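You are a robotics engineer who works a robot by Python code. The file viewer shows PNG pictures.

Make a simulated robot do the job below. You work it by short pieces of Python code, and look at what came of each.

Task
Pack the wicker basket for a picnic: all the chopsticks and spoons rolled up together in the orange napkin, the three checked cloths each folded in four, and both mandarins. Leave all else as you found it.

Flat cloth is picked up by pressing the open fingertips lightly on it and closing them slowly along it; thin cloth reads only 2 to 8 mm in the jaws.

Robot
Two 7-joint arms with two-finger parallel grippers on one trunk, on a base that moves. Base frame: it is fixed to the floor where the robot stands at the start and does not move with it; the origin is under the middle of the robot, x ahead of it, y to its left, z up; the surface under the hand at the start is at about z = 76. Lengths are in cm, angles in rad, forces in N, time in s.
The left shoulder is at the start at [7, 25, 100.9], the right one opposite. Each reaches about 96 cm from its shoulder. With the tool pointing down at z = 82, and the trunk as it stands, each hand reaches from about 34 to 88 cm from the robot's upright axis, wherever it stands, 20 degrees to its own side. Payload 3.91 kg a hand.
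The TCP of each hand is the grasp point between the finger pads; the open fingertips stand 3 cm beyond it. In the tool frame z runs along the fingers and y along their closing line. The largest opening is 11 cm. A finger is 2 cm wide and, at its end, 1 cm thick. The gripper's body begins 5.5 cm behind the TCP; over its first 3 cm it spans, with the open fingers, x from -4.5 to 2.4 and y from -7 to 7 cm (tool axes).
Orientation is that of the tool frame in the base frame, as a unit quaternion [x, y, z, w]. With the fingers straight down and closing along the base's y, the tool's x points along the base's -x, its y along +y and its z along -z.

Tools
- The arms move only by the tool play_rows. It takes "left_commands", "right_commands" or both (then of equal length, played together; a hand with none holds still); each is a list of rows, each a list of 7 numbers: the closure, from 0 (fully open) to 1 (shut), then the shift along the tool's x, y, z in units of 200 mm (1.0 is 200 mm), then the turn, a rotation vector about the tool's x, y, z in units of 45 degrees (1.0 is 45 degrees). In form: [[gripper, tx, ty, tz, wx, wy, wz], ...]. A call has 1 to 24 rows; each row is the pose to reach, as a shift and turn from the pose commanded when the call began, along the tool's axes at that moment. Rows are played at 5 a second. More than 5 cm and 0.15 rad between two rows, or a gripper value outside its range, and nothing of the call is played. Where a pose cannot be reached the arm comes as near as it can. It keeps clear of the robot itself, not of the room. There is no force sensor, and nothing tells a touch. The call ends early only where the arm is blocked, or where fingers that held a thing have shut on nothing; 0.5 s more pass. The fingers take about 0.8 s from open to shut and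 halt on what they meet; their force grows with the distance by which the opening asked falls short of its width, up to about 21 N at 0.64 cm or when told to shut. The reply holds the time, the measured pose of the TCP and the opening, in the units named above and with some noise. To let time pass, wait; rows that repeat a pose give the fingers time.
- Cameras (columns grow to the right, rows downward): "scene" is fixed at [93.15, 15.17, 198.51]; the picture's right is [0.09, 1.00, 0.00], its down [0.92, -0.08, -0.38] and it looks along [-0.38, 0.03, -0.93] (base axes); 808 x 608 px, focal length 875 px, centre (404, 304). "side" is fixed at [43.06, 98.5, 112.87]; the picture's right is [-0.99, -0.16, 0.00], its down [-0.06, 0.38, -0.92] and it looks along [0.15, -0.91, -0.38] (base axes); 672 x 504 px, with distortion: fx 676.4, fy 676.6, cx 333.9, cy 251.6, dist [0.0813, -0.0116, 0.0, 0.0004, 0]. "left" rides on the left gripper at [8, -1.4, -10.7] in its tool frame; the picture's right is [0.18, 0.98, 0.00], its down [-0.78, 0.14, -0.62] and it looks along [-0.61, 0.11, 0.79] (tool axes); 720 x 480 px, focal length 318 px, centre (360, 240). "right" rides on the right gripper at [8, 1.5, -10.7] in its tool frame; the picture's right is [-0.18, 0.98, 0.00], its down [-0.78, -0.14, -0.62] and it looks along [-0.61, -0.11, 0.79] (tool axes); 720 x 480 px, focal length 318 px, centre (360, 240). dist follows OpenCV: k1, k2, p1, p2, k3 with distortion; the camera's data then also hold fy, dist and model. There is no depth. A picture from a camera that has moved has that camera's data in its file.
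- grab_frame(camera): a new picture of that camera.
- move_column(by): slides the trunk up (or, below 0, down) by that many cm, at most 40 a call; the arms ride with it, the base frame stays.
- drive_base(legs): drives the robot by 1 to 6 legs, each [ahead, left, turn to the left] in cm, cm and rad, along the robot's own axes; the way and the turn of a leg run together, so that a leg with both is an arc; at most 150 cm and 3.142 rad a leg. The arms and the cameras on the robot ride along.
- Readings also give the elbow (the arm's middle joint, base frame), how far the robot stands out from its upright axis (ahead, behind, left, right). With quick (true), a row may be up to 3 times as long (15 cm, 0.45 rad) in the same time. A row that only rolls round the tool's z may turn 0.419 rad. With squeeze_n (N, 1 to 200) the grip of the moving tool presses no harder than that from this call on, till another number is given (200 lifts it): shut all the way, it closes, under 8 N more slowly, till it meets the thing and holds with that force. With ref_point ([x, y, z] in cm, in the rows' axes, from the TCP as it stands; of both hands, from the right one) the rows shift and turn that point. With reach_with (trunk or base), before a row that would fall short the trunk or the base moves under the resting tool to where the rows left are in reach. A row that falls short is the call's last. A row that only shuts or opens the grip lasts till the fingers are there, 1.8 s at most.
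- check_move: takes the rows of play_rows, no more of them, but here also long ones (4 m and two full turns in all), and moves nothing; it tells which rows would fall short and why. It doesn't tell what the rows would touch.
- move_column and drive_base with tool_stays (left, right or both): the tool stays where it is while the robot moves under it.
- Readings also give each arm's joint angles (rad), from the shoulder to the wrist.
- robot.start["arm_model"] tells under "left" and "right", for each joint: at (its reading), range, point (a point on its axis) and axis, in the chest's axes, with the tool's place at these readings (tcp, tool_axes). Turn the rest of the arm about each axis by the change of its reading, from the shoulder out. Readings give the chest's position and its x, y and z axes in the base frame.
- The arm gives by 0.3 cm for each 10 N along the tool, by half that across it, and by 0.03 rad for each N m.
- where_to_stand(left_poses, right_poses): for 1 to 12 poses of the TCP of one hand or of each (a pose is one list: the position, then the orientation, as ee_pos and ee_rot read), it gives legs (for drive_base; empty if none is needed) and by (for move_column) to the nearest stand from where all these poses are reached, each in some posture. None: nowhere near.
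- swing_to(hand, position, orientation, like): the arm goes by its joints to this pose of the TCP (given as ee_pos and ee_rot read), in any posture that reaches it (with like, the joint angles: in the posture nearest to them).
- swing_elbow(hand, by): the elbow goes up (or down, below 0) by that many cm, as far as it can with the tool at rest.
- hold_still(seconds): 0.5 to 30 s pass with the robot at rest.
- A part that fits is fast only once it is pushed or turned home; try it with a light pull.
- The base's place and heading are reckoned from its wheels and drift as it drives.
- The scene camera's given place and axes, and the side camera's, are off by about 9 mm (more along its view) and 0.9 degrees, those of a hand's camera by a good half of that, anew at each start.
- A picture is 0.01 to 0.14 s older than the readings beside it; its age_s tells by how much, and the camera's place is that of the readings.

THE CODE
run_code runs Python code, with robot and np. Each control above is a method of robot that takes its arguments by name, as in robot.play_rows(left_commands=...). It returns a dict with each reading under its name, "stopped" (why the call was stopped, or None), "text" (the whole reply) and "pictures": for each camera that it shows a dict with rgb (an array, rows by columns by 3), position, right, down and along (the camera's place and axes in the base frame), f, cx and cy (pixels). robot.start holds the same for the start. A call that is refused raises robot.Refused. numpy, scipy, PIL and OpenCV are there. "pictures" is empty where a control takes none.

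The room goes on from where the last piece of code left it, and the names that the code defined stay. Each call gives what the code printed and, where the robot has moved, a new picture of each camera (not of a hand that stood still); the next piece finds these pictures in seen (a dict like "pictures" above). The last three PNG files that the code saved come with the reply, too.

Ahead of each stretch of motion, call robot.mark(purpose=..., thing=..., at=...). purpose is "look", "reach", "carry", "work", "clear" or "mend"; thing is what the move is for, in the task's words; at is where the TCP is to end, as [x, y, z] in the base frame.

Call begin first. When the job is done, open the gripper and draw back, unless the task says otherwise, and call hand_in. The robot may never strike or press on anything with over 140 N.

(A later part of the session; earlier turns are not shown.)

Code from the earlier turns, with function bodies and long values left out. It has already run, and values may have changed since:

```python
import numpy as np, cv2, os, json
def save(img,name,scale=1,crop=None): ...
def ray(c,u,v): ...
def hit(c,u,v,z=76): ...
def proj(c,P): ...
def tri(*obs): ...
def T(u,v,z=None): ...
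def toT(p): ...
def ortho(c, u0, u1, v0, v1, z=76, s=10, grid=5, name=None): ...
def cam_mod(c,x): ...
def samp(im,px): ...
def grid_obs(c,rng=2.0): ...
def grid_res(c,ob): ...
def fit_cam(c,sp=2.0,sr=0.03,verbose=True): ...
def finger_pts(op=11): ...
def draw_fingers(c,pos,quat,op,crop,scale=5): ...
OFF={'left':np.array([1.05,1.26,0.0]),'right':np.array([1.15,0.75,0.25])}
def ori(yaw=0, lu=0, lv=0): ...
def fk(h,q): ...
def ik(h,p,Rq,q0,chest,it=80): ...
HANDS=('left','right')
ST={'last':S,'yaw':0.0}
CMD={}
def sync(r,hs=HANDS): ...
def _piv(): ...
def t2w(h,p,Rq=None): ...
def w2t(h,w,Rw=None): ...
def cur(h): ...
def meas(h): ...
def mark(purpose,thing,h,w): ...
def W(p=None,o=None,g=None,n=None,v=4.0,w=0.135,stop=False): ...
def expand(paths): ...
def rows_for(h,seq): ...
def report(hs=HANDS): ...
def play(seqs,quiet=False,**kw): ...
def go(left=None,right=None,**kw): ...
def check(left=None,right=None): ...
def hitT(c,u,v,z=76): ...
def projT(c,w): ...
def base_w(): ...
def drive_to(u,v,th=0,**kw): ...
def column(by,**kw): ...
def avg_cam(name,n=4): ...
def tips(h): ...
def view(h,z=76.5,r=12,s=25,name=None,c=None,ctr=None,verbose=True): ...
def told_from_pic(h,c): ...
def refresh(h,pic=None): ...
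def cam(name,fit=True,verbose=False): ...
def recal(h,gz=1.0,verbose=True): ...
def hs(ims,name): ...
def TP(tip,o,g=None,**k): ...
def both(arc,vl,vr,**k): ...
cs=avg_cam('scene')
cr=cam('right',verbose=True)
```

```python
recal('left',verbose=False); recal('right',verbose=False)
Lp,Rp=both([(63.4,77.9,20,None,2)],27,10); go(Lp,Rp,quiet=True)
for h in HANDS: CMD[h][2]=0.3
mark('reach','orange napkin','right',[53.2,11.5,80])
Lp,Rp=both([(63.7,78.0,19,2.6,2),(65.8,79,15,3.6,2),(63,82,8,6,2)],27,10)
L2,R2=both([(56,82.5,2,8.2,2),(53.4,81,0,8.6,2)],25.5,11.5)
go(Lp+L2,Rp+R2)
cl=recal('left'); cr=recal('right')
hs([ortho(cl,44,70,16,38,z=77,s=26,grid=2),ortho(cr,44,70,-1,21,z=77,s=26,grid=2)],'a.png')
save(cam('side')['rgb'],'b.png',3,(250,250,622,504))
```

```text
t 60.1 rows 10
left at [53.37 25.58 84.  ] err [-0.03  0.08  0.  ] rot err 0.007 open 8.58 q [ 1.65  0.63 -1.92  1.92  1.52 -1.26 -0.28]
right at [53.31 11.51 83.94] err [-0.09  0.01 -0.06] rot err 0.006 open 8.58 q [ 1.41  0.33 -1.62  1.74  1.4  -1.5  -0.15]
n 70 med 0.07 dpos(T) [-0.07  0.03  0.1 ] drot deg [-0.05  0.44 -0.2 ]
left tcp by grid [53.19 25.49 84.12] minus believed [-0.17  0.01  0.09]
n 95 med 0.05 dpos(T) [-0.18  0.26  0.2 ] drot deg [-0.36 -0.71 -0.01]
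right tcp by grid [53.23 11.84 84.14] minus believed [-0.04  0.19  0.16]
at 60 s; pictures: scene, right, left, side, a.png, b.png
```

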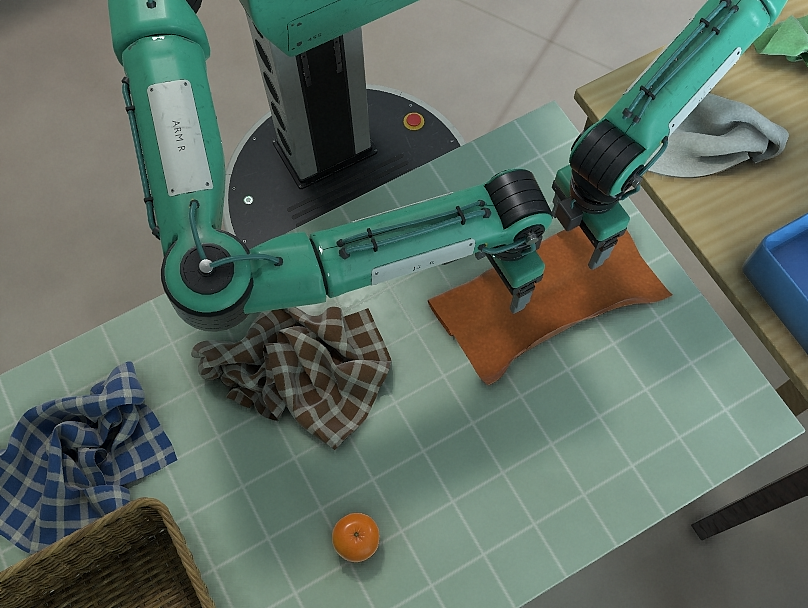

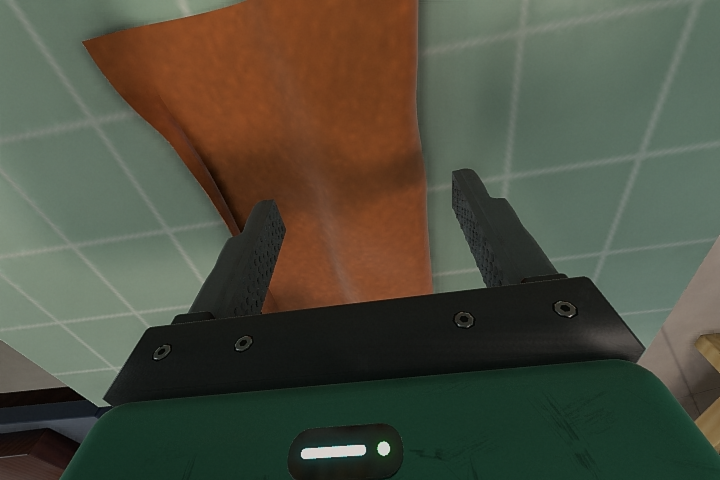

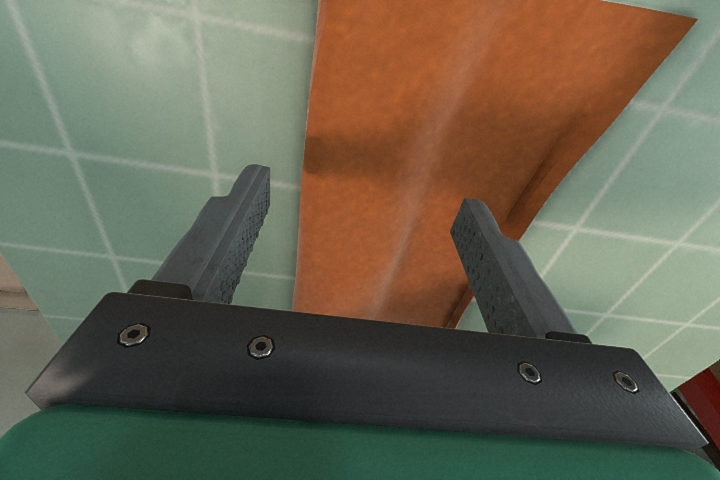

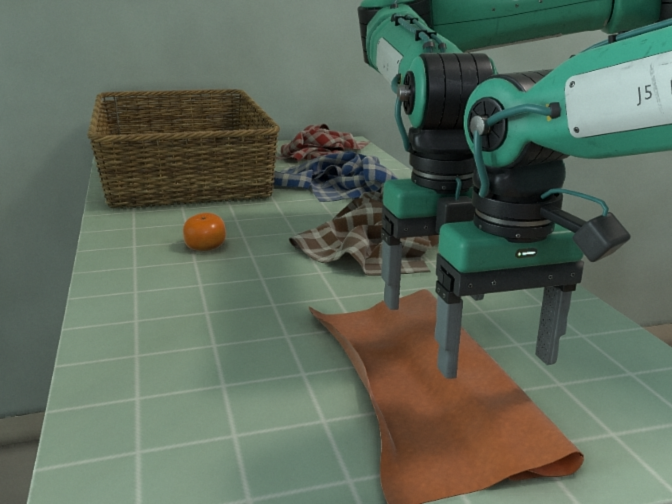

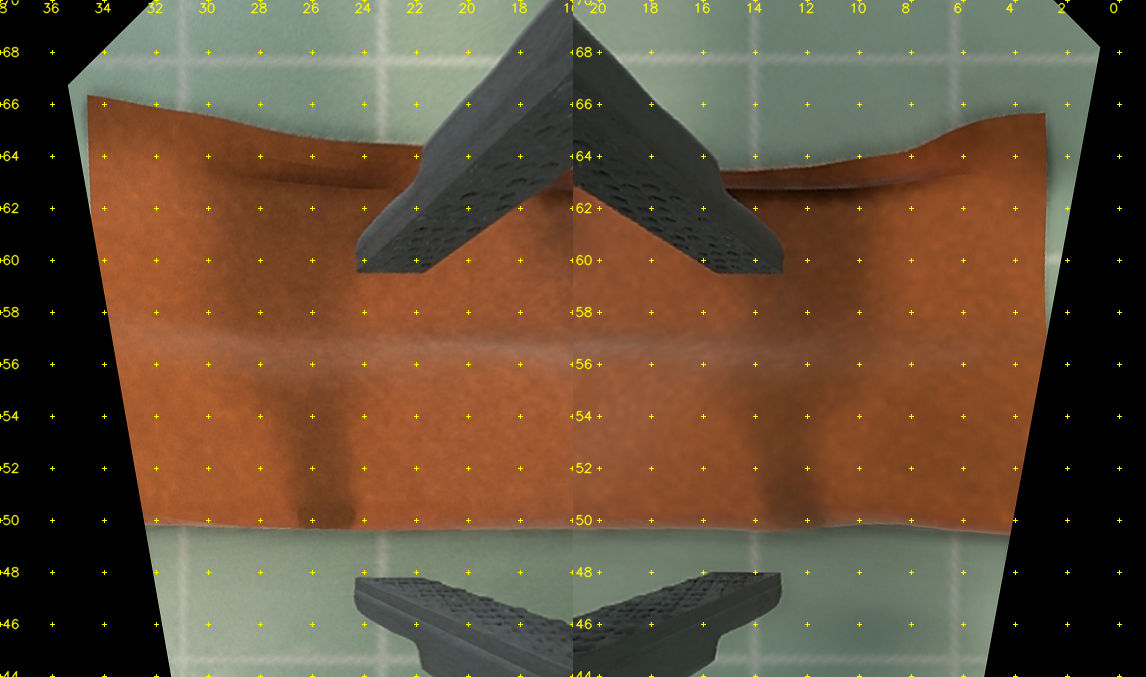

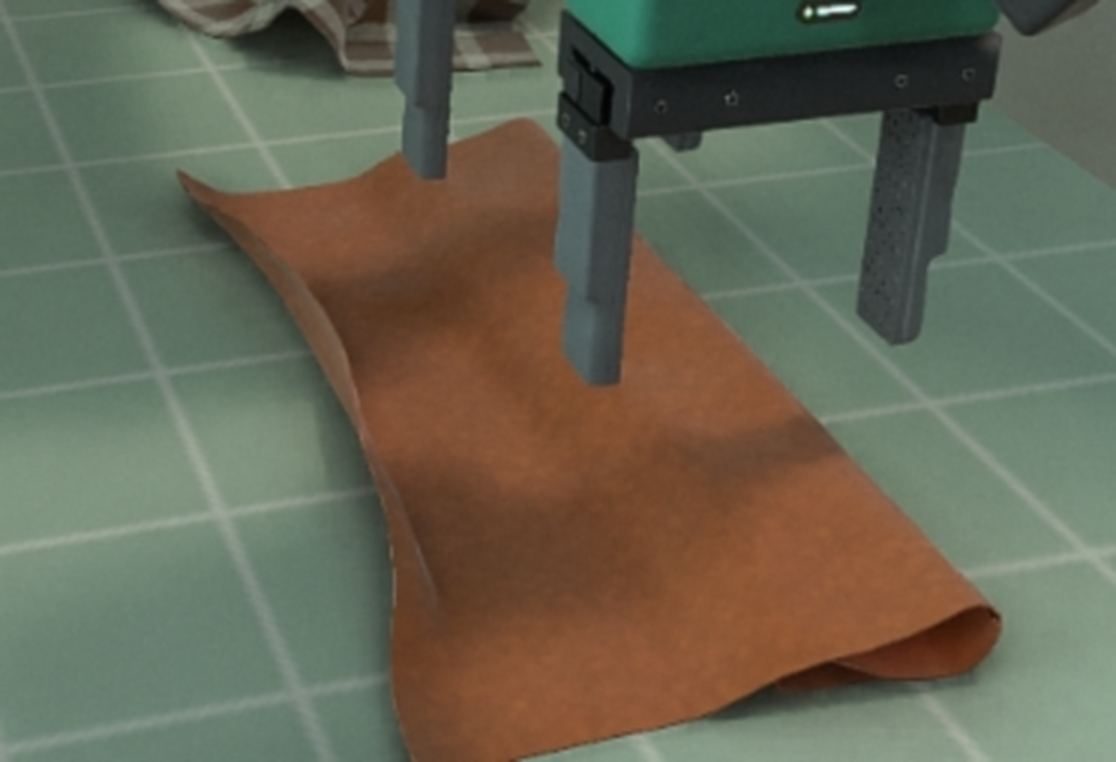

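```python
go([W([53.3,25.5,79.42],n=4)],[W([53.3,11.7,79.45],n=4)])
mark('work','orange napkin','right',[54.3,11.7,79.4])
go([W([54.3,25.5,79.42],g=4.4,n=6),W(g=2.5,n=3),W(g=0,n=2)],[W([54.3,11.7,79.45],g=4.8,n=6),W(g=3.0,n=3),W(g=0,n=2)],squeeze_n=10)
save(cam('side')['rgb'],'b.png',3,(250,250,622,504))
```

```text
t 61.4 rows 4
left at [53.26 25.56 79.33] err [-0.04  0.06 -0.09] rot err 0.005 open 8.58 q [ 1.57  0.61 -1.95  1.87  1.45 -1.2  -0.28]
right at [53.25 11.72 79.39] err [-0.05  0.02 -0.06] rot err 0.005 open 8.58 q [ 1.35  0.32 -1.67  1.71  1.33 -1.43 -0.16]
t 66.3 rows 11
left at [54.32 25.59 79.44] err [0.02 0.09 0.02] rot err 0.004 open 2.54 q [ 1.57  0.6  -1.94  1.84  1.47 -1.21 -0.31]
right at [54.43 11.76 79.48] err [0.13 0.06 0.03] rot err 0.011 open 2.64 q [ 1.35  0.31 -1.67  1.68  1.33 -1.43 -0.19]
at 66 s; pictures: scene, right, left, side, b.png
```

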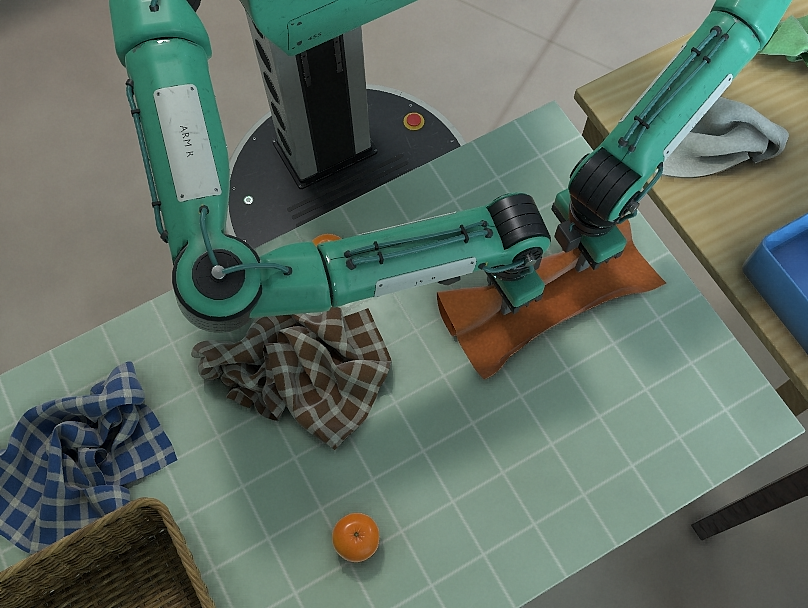

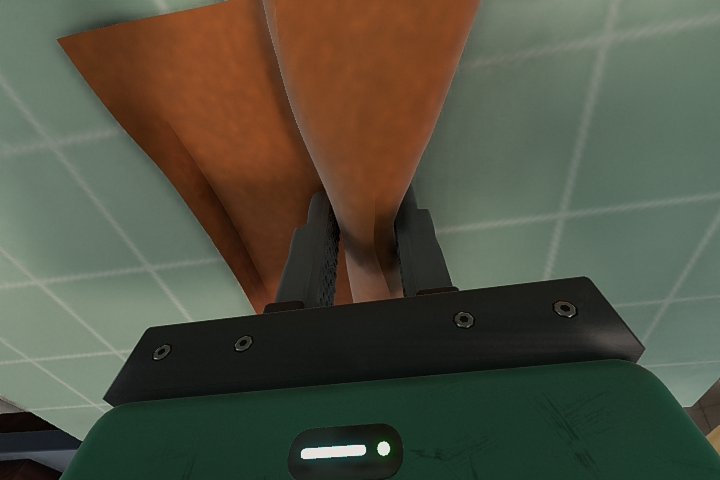

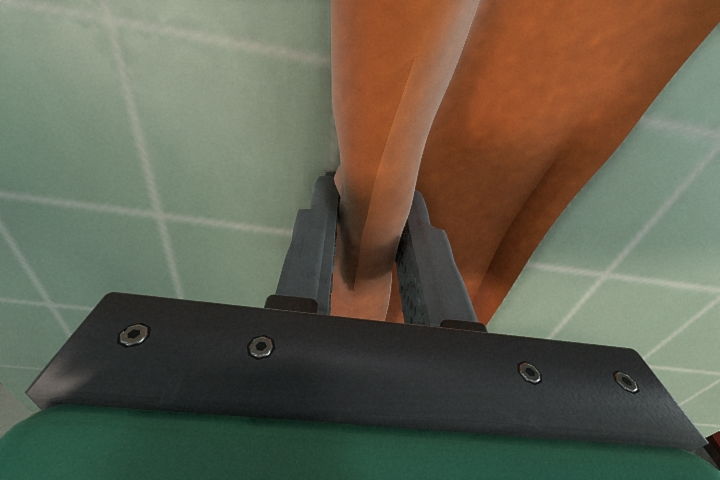

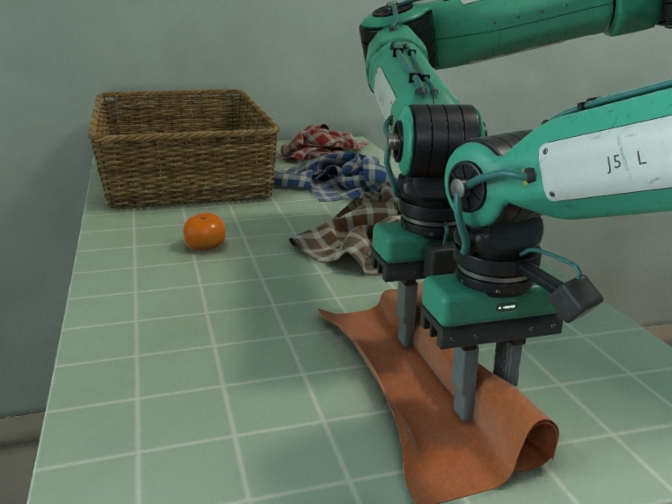

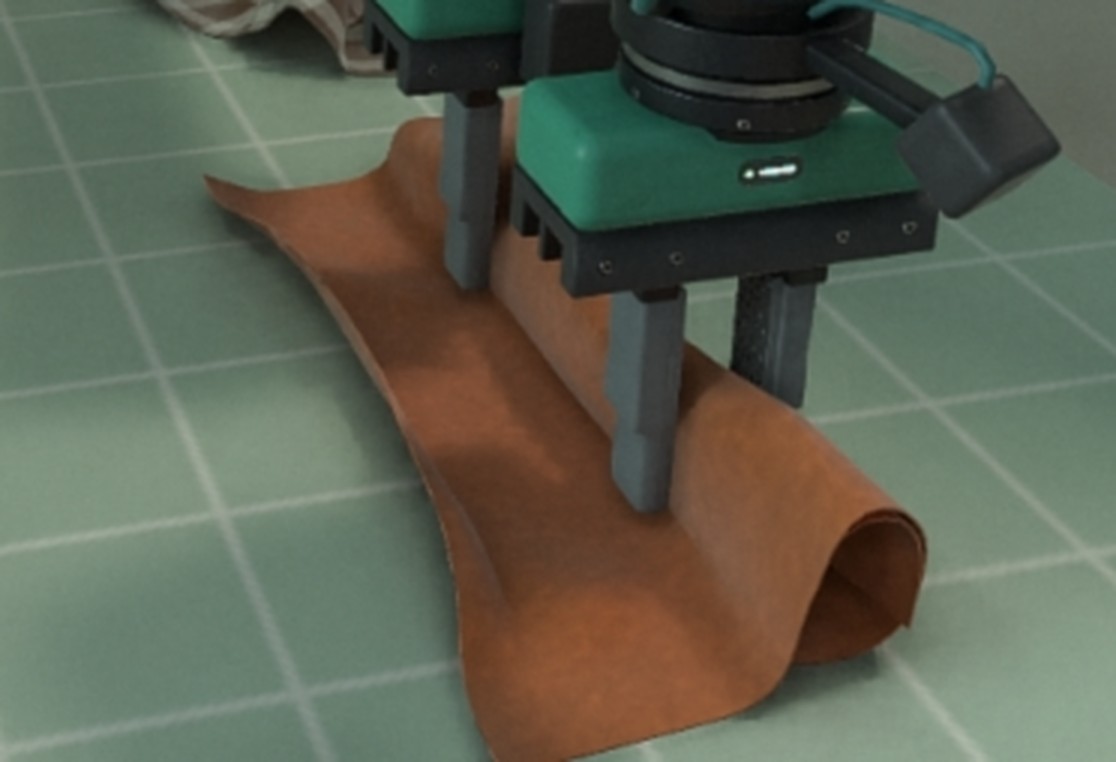

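```python
mark('work','orange napkin','right',[68,11.7,80.4])
Lp,Rp=both([(54.8,79.3,0,None,2),(57.5,83,2,None,2),(62,84.8,5,None,2)],25.5,11.7)
go(Lp,Rp)
save(cam('side')['rgb'],'b.png',3,(230,230,602,484))
```

```text
STOPPED stopped in row 5 (left hand): the held thing left the tool; the commanded pose is now the measured one
time_s: 67.8
left_ee_pos: [42.39, 46.39, 86.75]
left_ee_rot: [0.537, 0.843, -0.019, -0.013]
left_opening: 0.0
left_joint angles: [1.663, 0.571, -1.873, 1.712, 1.653, -1.332, -0.452]
left_elbow: [14.0, 67.82, 115.52]
right_ee_pos: [47.78, 33.96, 86.45]
right_ee_rot: [0.844, -0.536, -0.011, 0.021]
right_opening: 0.0
right_joint angles: [1.443, 0.288, -1.587, 1.55, 1.491, -1.534, -0.314]
right_elbow: [50.9, -2.7, 107.88]
left joints allow a turn about the tool's z of: [2.443, -2.618]
right joints allow a turn about the tool's z of: [3.316, -2.618]
trunk travel left (down, up): [-56.4, 37.6]
robot x, y, heading: [-5.0, 9.51, 0.43]
stands out: [65.0, 29.0, 53.0, 41.0]
chest position: [-4.54, 9.73, 112.87]
chest axes: [[0.9082, 0.4184, -0.0044], [-0.4184, 0.9082, -0.0005], [0.0038, 0.0023, 1.0]]
stopped in row 5 (left hand): the held thing left the tool; the commanded pose is now the measured one
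left at [58.73 25.47 86.49] err [-3.53 -0.03 -1.29] rot err 0.041 open 0.0 q [ 1.66  0.57 -1.87  1.71  1.65 -1.33 -0.45]
right at [58.64 11.7  86.42] err [-3.62 -0.   -1.36] rot err 0.040 open 0.0 q [ 1.44  0.29 -1.59  1.55  1.49 -1.53 -0.31]
Traceback (most recent call last):
  File "code32", line 4, in <module>
    go(Lp,Rp)
    ~~^^^^^^^
  File "code8", line 64, in go
    return play(expand({h:p for h,p in (('left',left),('right',right)) if p}),**kw)
  File "code8", line 60, in play
    print('STOPPED',r['stopped']); print(r['text']); report(list(seqs)); sync(r,list(seqs)); raise RuntimeError('stopped')
                                                                                             ^^^^^^^^^^^^^^^^^^^^^^^^^^^^^
RuntimeError: stopped
at 68 s; pictures: scene, right, left, side
```

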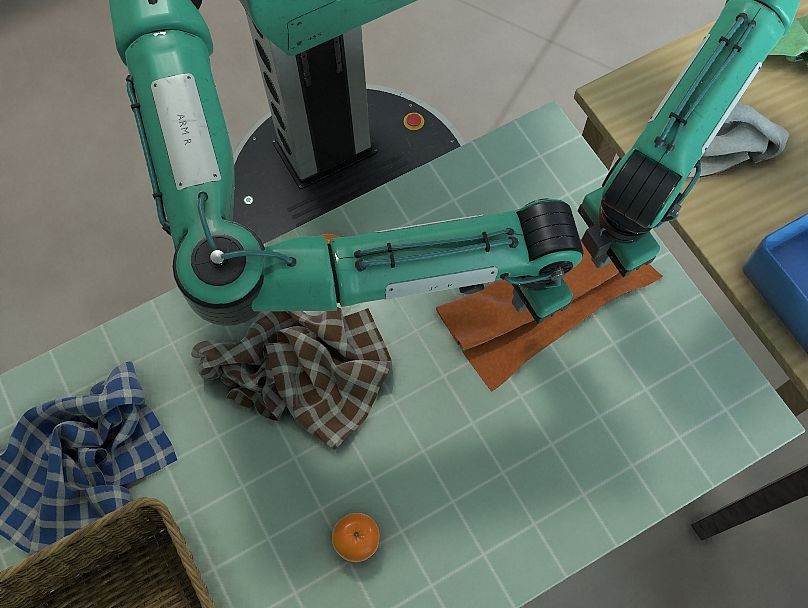

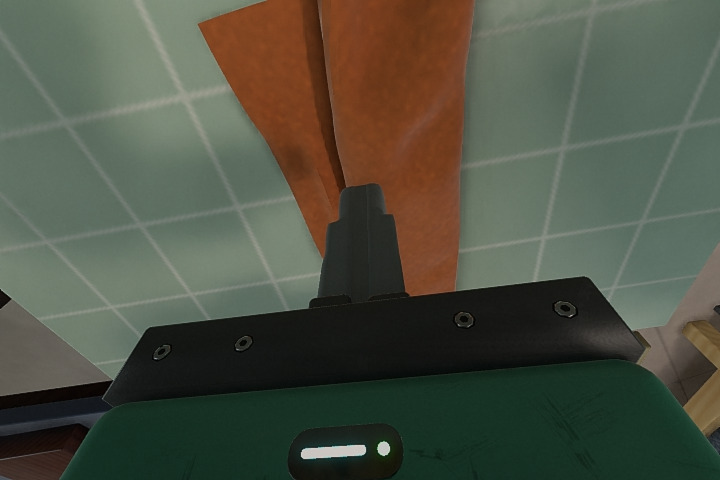

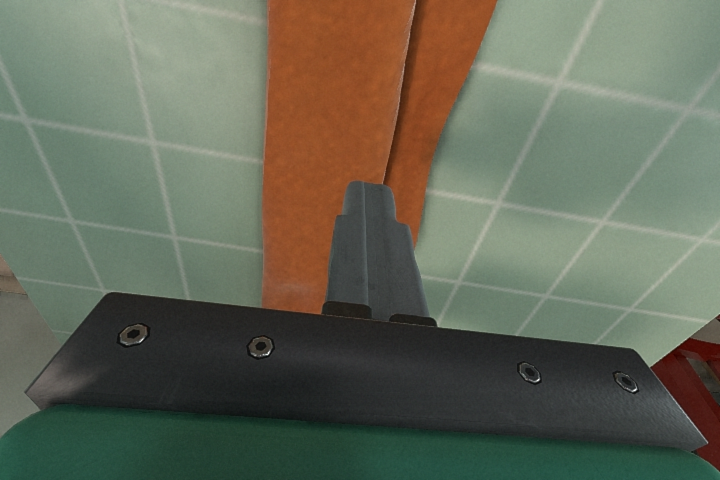

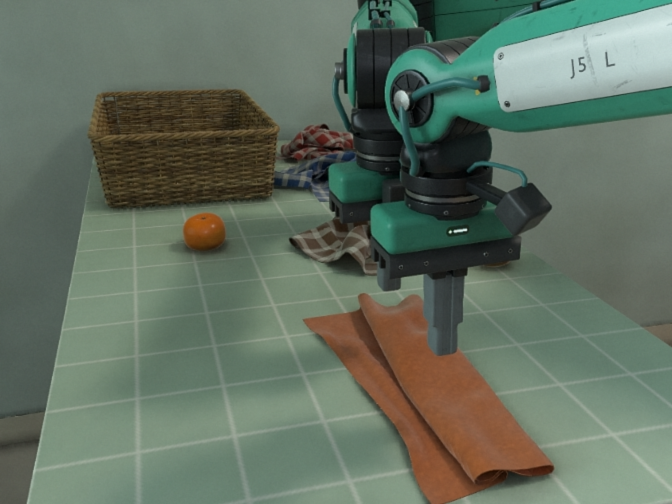

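```python
cs=avg_cam('side'); cl=cam('left',verbose=True); cr=cam('right',verbose=True)
save(cs['rgb'],'a.png',5,(290,280,580,504))
hs([ortho(cl,44,70,16,38,z=77,s=30,grid=2),ortho(cr,44,70,-1,21,z=77,s=30,grid=2)],'b.png')
save(avg_cam('scene')['rgb'],'c.png',5,(420,230,680,400))
```

```text
n 129 med 0.04 dpos(T) [ 0.22 -0.01  0.02] drot deg [-0.05  0.44 -0.18]
left tcp by grid [58.86 25.38 86.51] minus believed [ 0.12 -0.03  0.02]
n 130 med 0.04 dpos(T) [-0.06  0.03  0.05] drot deg [-0.44 -0.63 -0.01]
right tcp by grid [58.64 11.82 86.45] minus believed [ 0.06 -0.05 -0.01]
at 68 s; pictures: a.png, b.png, c.png
```

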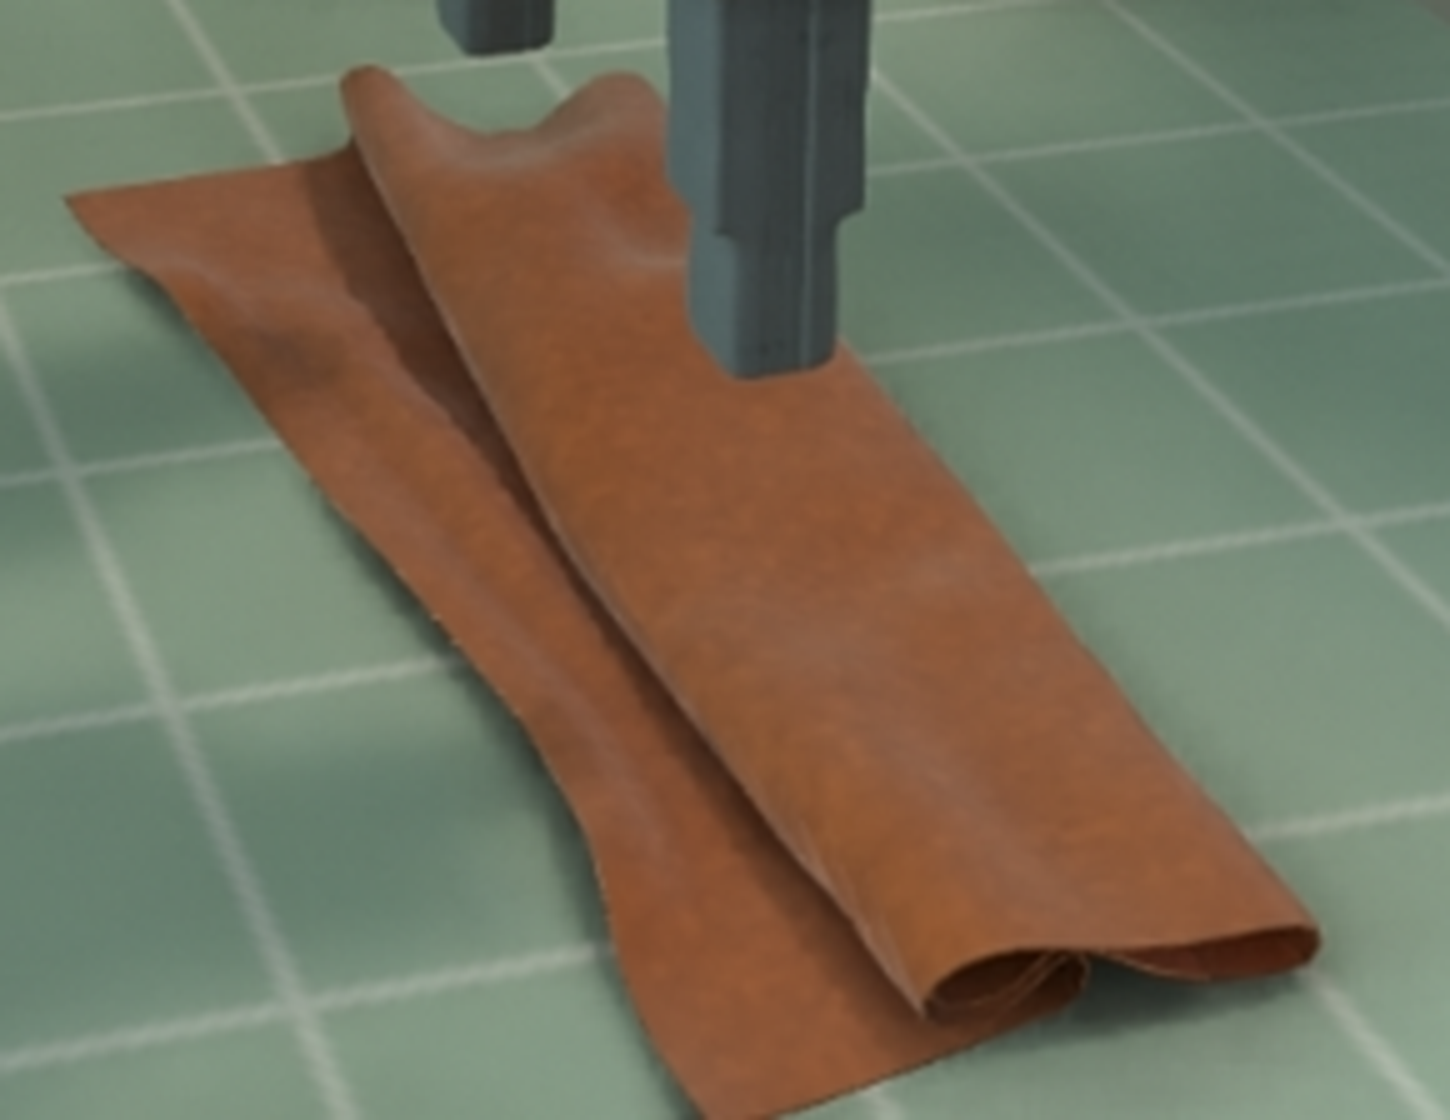

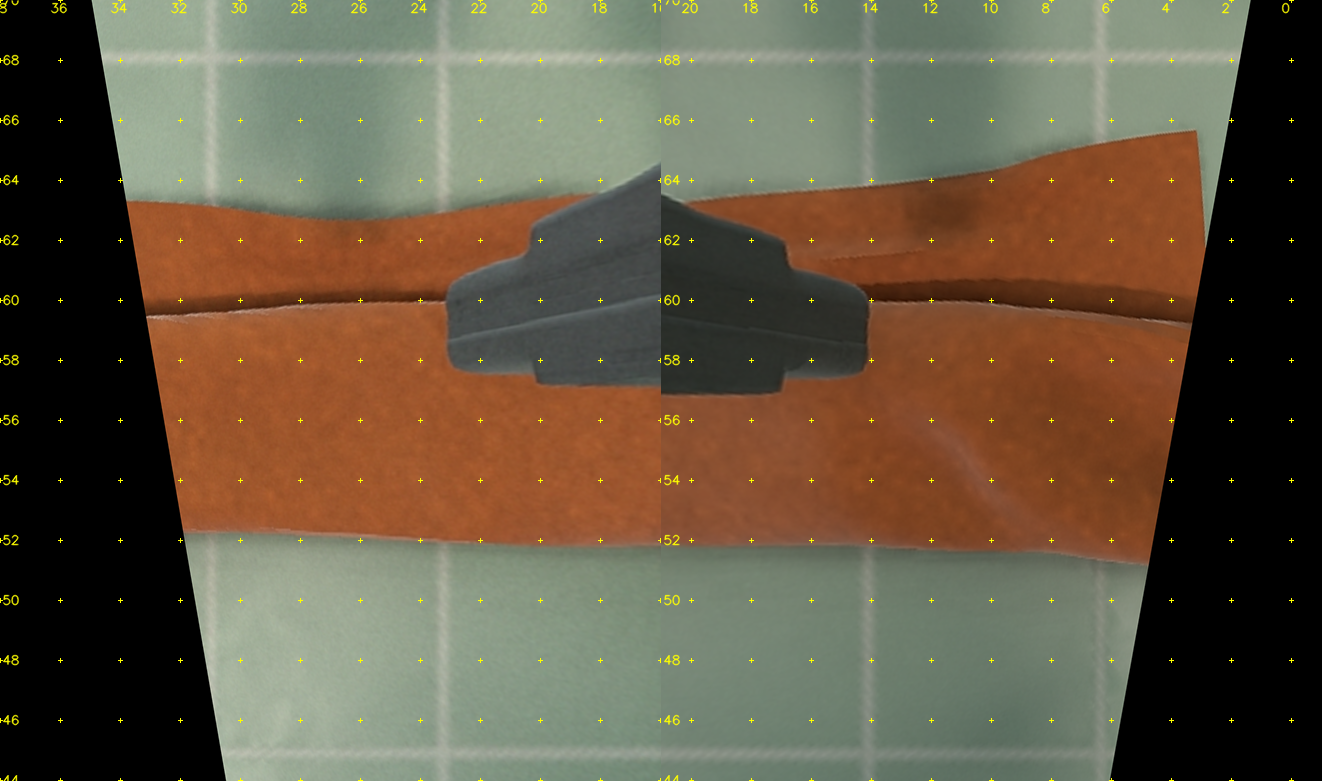

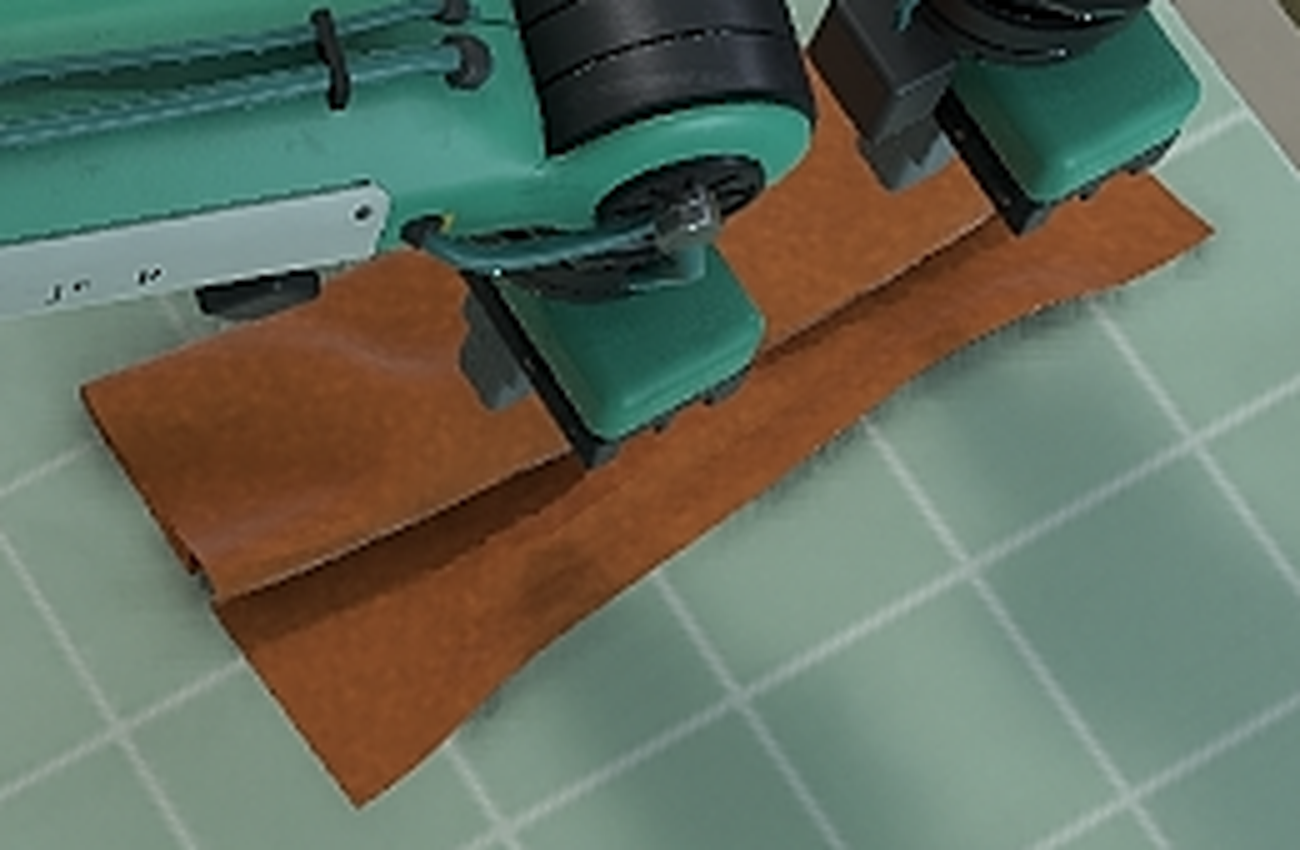

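```python
recal('left',verbose=False); recal('right',verbose=False)
mark('mend','orange napkin','right',[54.6,11.7,79.15])
Lp,Rp=both([(57,82.5,0,6,2),(55.9,80.3,-2,9.7,2),(55.9,76.5,-3,9.7,3)],25.5,11.7)
go(Lp,Rp,squeeze_n=200)
Lp,Rp=both([(54.7,76.35,-3,5.5,6),(54.4,76.17,-2,3.6,3),(54.4,76.14,0,2.0,3),(54.4,76.14,0,0,2)],25.5,11.7)
go(Lp,Rp)
save(cam('side')['rgb'],'b.png',4,(290,280,600,504))
```

```text
t 69.9 rows 7
left at [55.71 25.56 79.5 ] err [-0.04  0.06  0.  ] rot err 0.006 open 9.67 q [ 1.58  0.59 -1.95  1.83  1.42 -1.19 -0.3 ]
right at [55.71 11.7  79.49] err [-0.03 -0.   -0.01] rot err 0.005 open 9.7 q [ 1.35  0.31 -1.66  1.66  1.29 -1.43 -0.2 ]
t 73.8 rows 14
left at [54.37 25.59 79.25] err [-0.03  0.09  0.11] rot err 0.013 open 2.28 q [ 1.57  0.6  -1.94  1.83  1.47 -1.21 -0.31]
right at [54.4  11.7  79.25] err [-0.   -0.    0.11] rot err 0.014 open 2.01 q [ 1.35  0.31 -1.67  1.67  1.33 -1.43 -0.2 ]
at 74 s; pictures: scene, right, left, side, b.png
```

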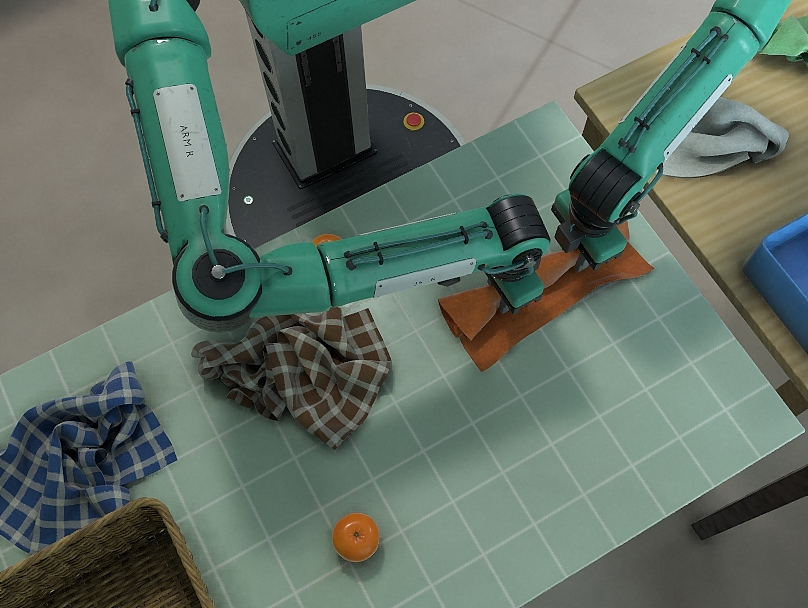

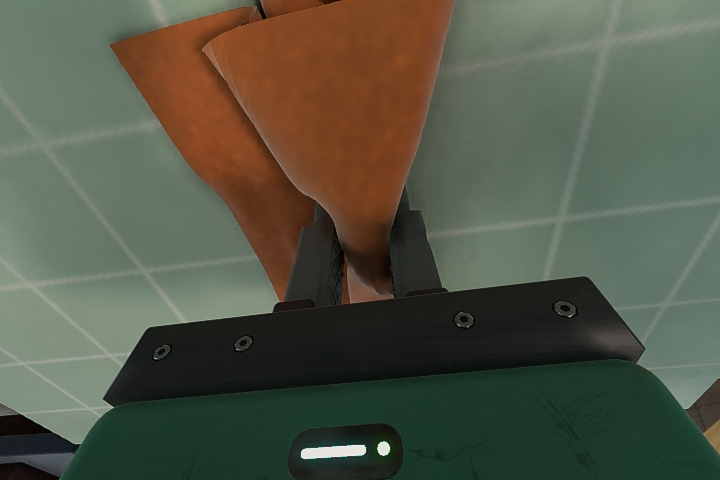

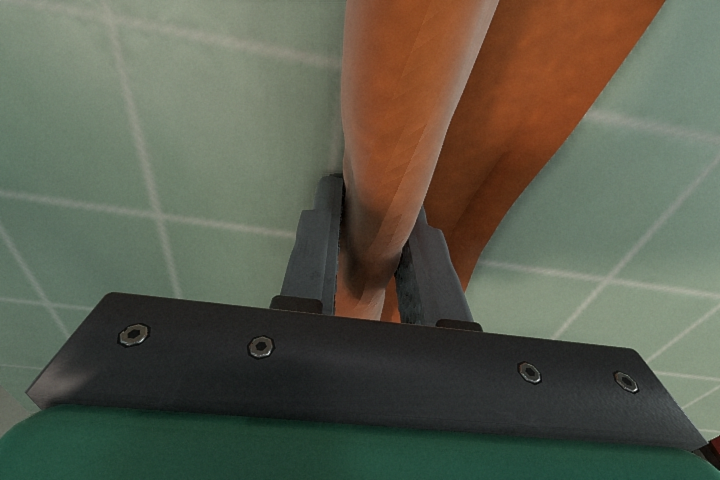

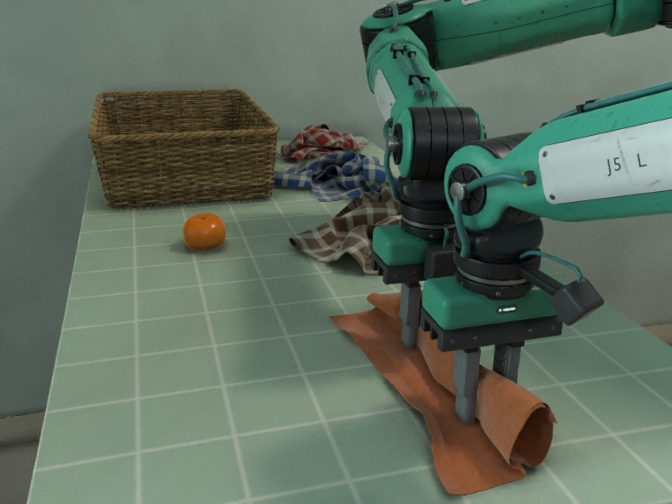

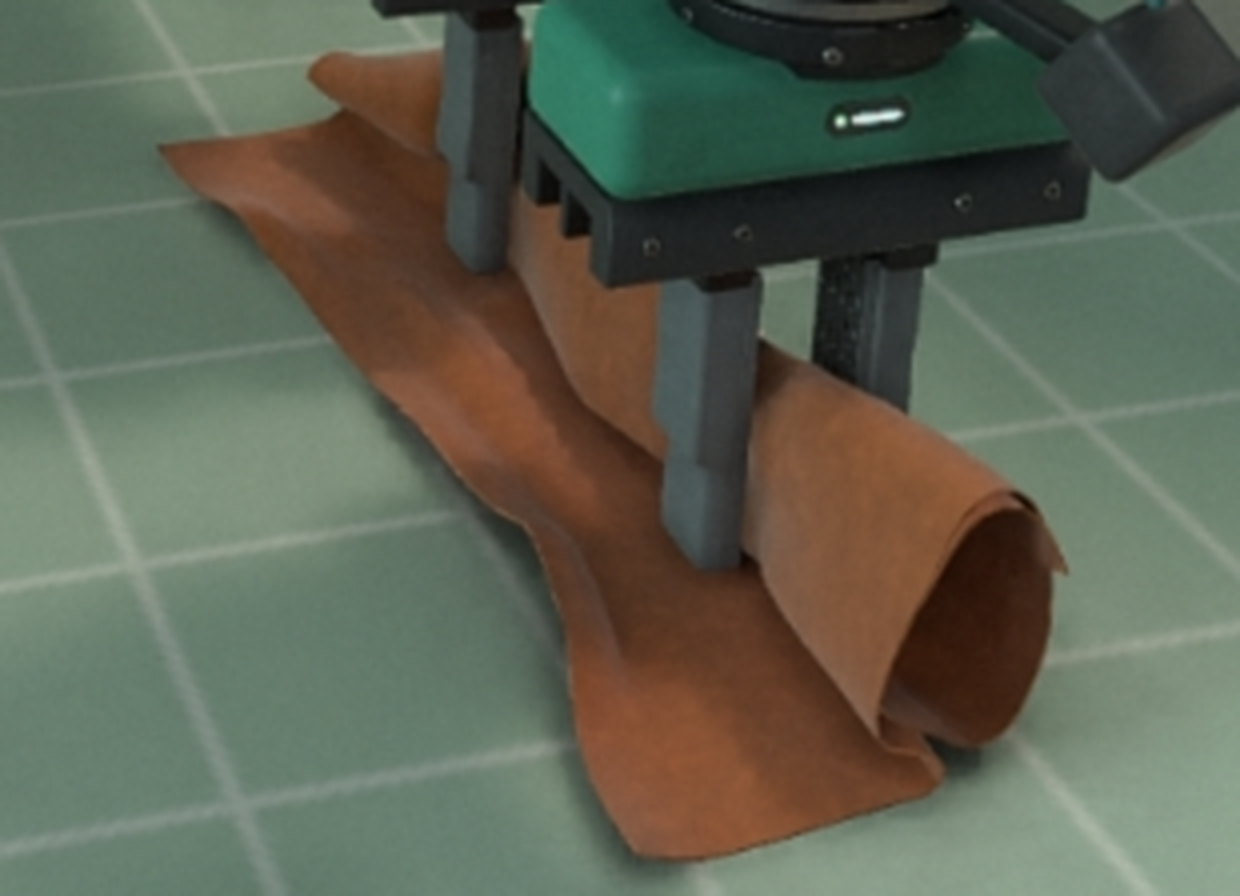

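```python
mark('work','orange napkin','right',[66,11.7,80.4])
Lp,Rp=both([(54.4,77.4,0,None,4),(54.8,79,0,None,3)],25.5,11.7)
go(Lp,Rp)
save(cam('side')['rgb'],'b.png',4,(290,260,600,504))
```

```text
t 75.7 rows 7
left at [54.87 25.55 81.98] err [ 0.07  0.05 -0.02] rot err 0.008 open 1.32 q [ 1.6   0.61 -1.92  1.84  1.51 -1.25 -0.32]
right at [54.72 11.74 81.92] err [-0.08  0.04 -0.08] rot err 0.009 open 1.91 q [ 1.38  0.32 -1.64  1.69  1.37 -1.46 -0.2 ]
at 76 s; pictures: scene, right, left, side, b.png
```

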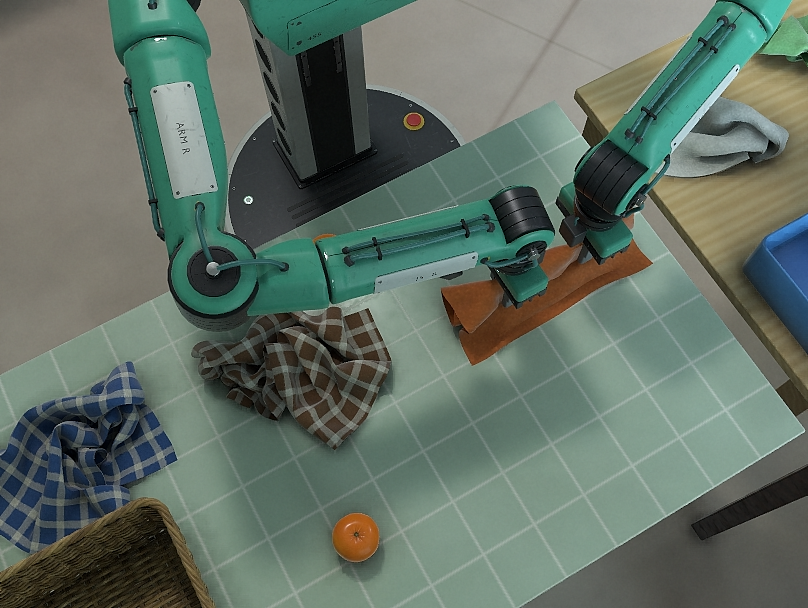

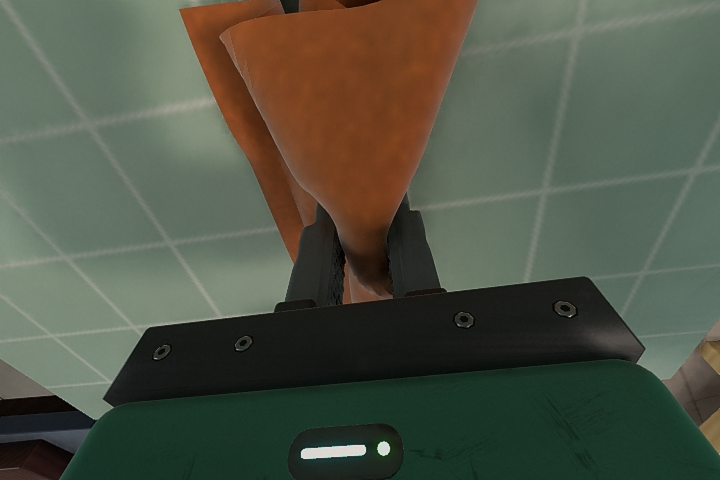

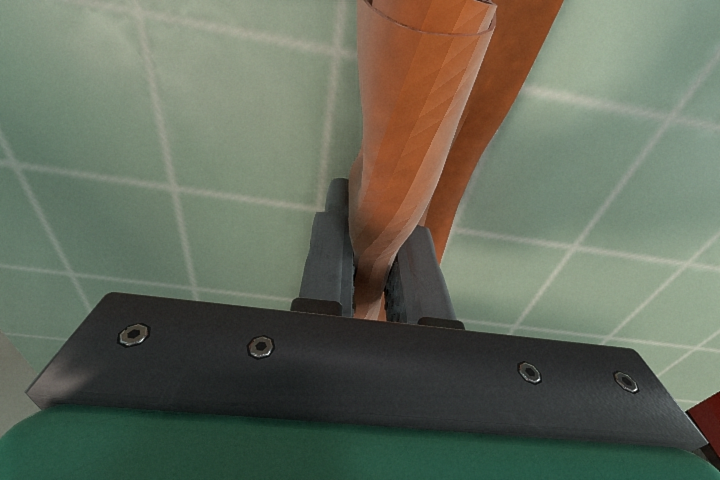

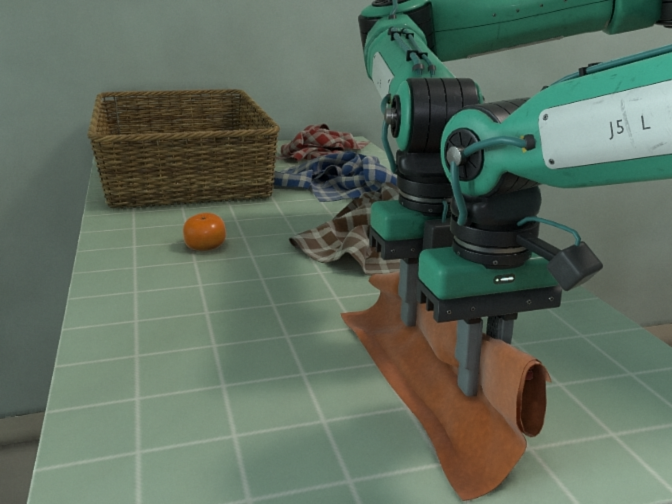

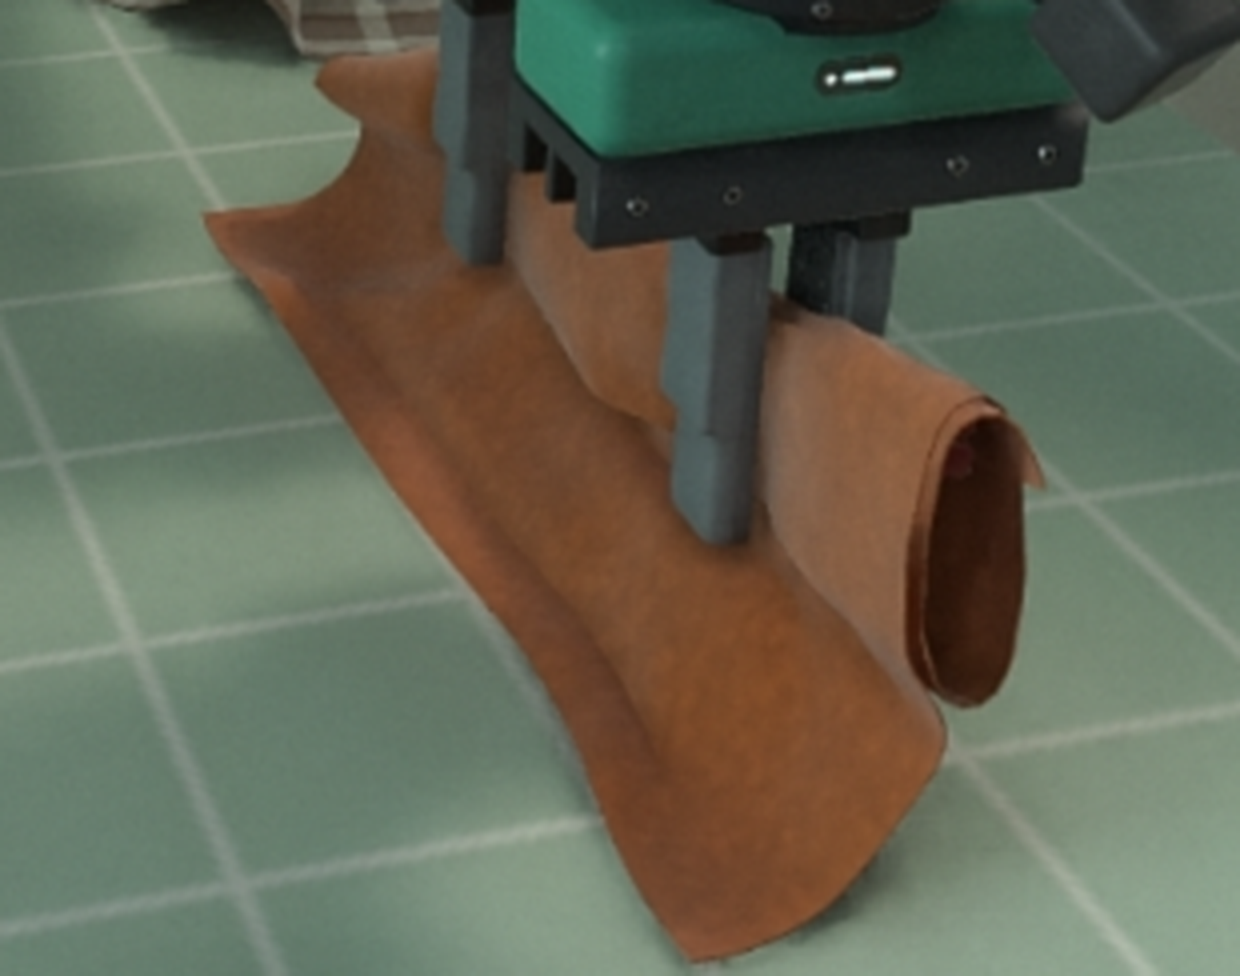

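```python
Lp,Rp=both([(56,82.3,3,None,2),(58.5,84,8,None,2)],25.5,11.7)
go(Lp,Rp)
save(cam('side')['rgb'],'b.png',4,(290,240,600,484))
```

```text
t 80.1 rows 4
left at [58.96 25.53 86.99] err [0.04 0.03 0.02] rot err 0.005 open 1.29 q [ 1.64  0.56 -1.85  1.65  1.74 -1.39 -0.52]
right at [58.83 11.75 86.99] err [-0.09  0.05  0.02] rot err 0.009 open 1.91 q [ 1.43  0.27 -1.55  1.49  1.55 -1.58 -0.36]
at 80 s; pictures: scene, right, left, side, b.png
```

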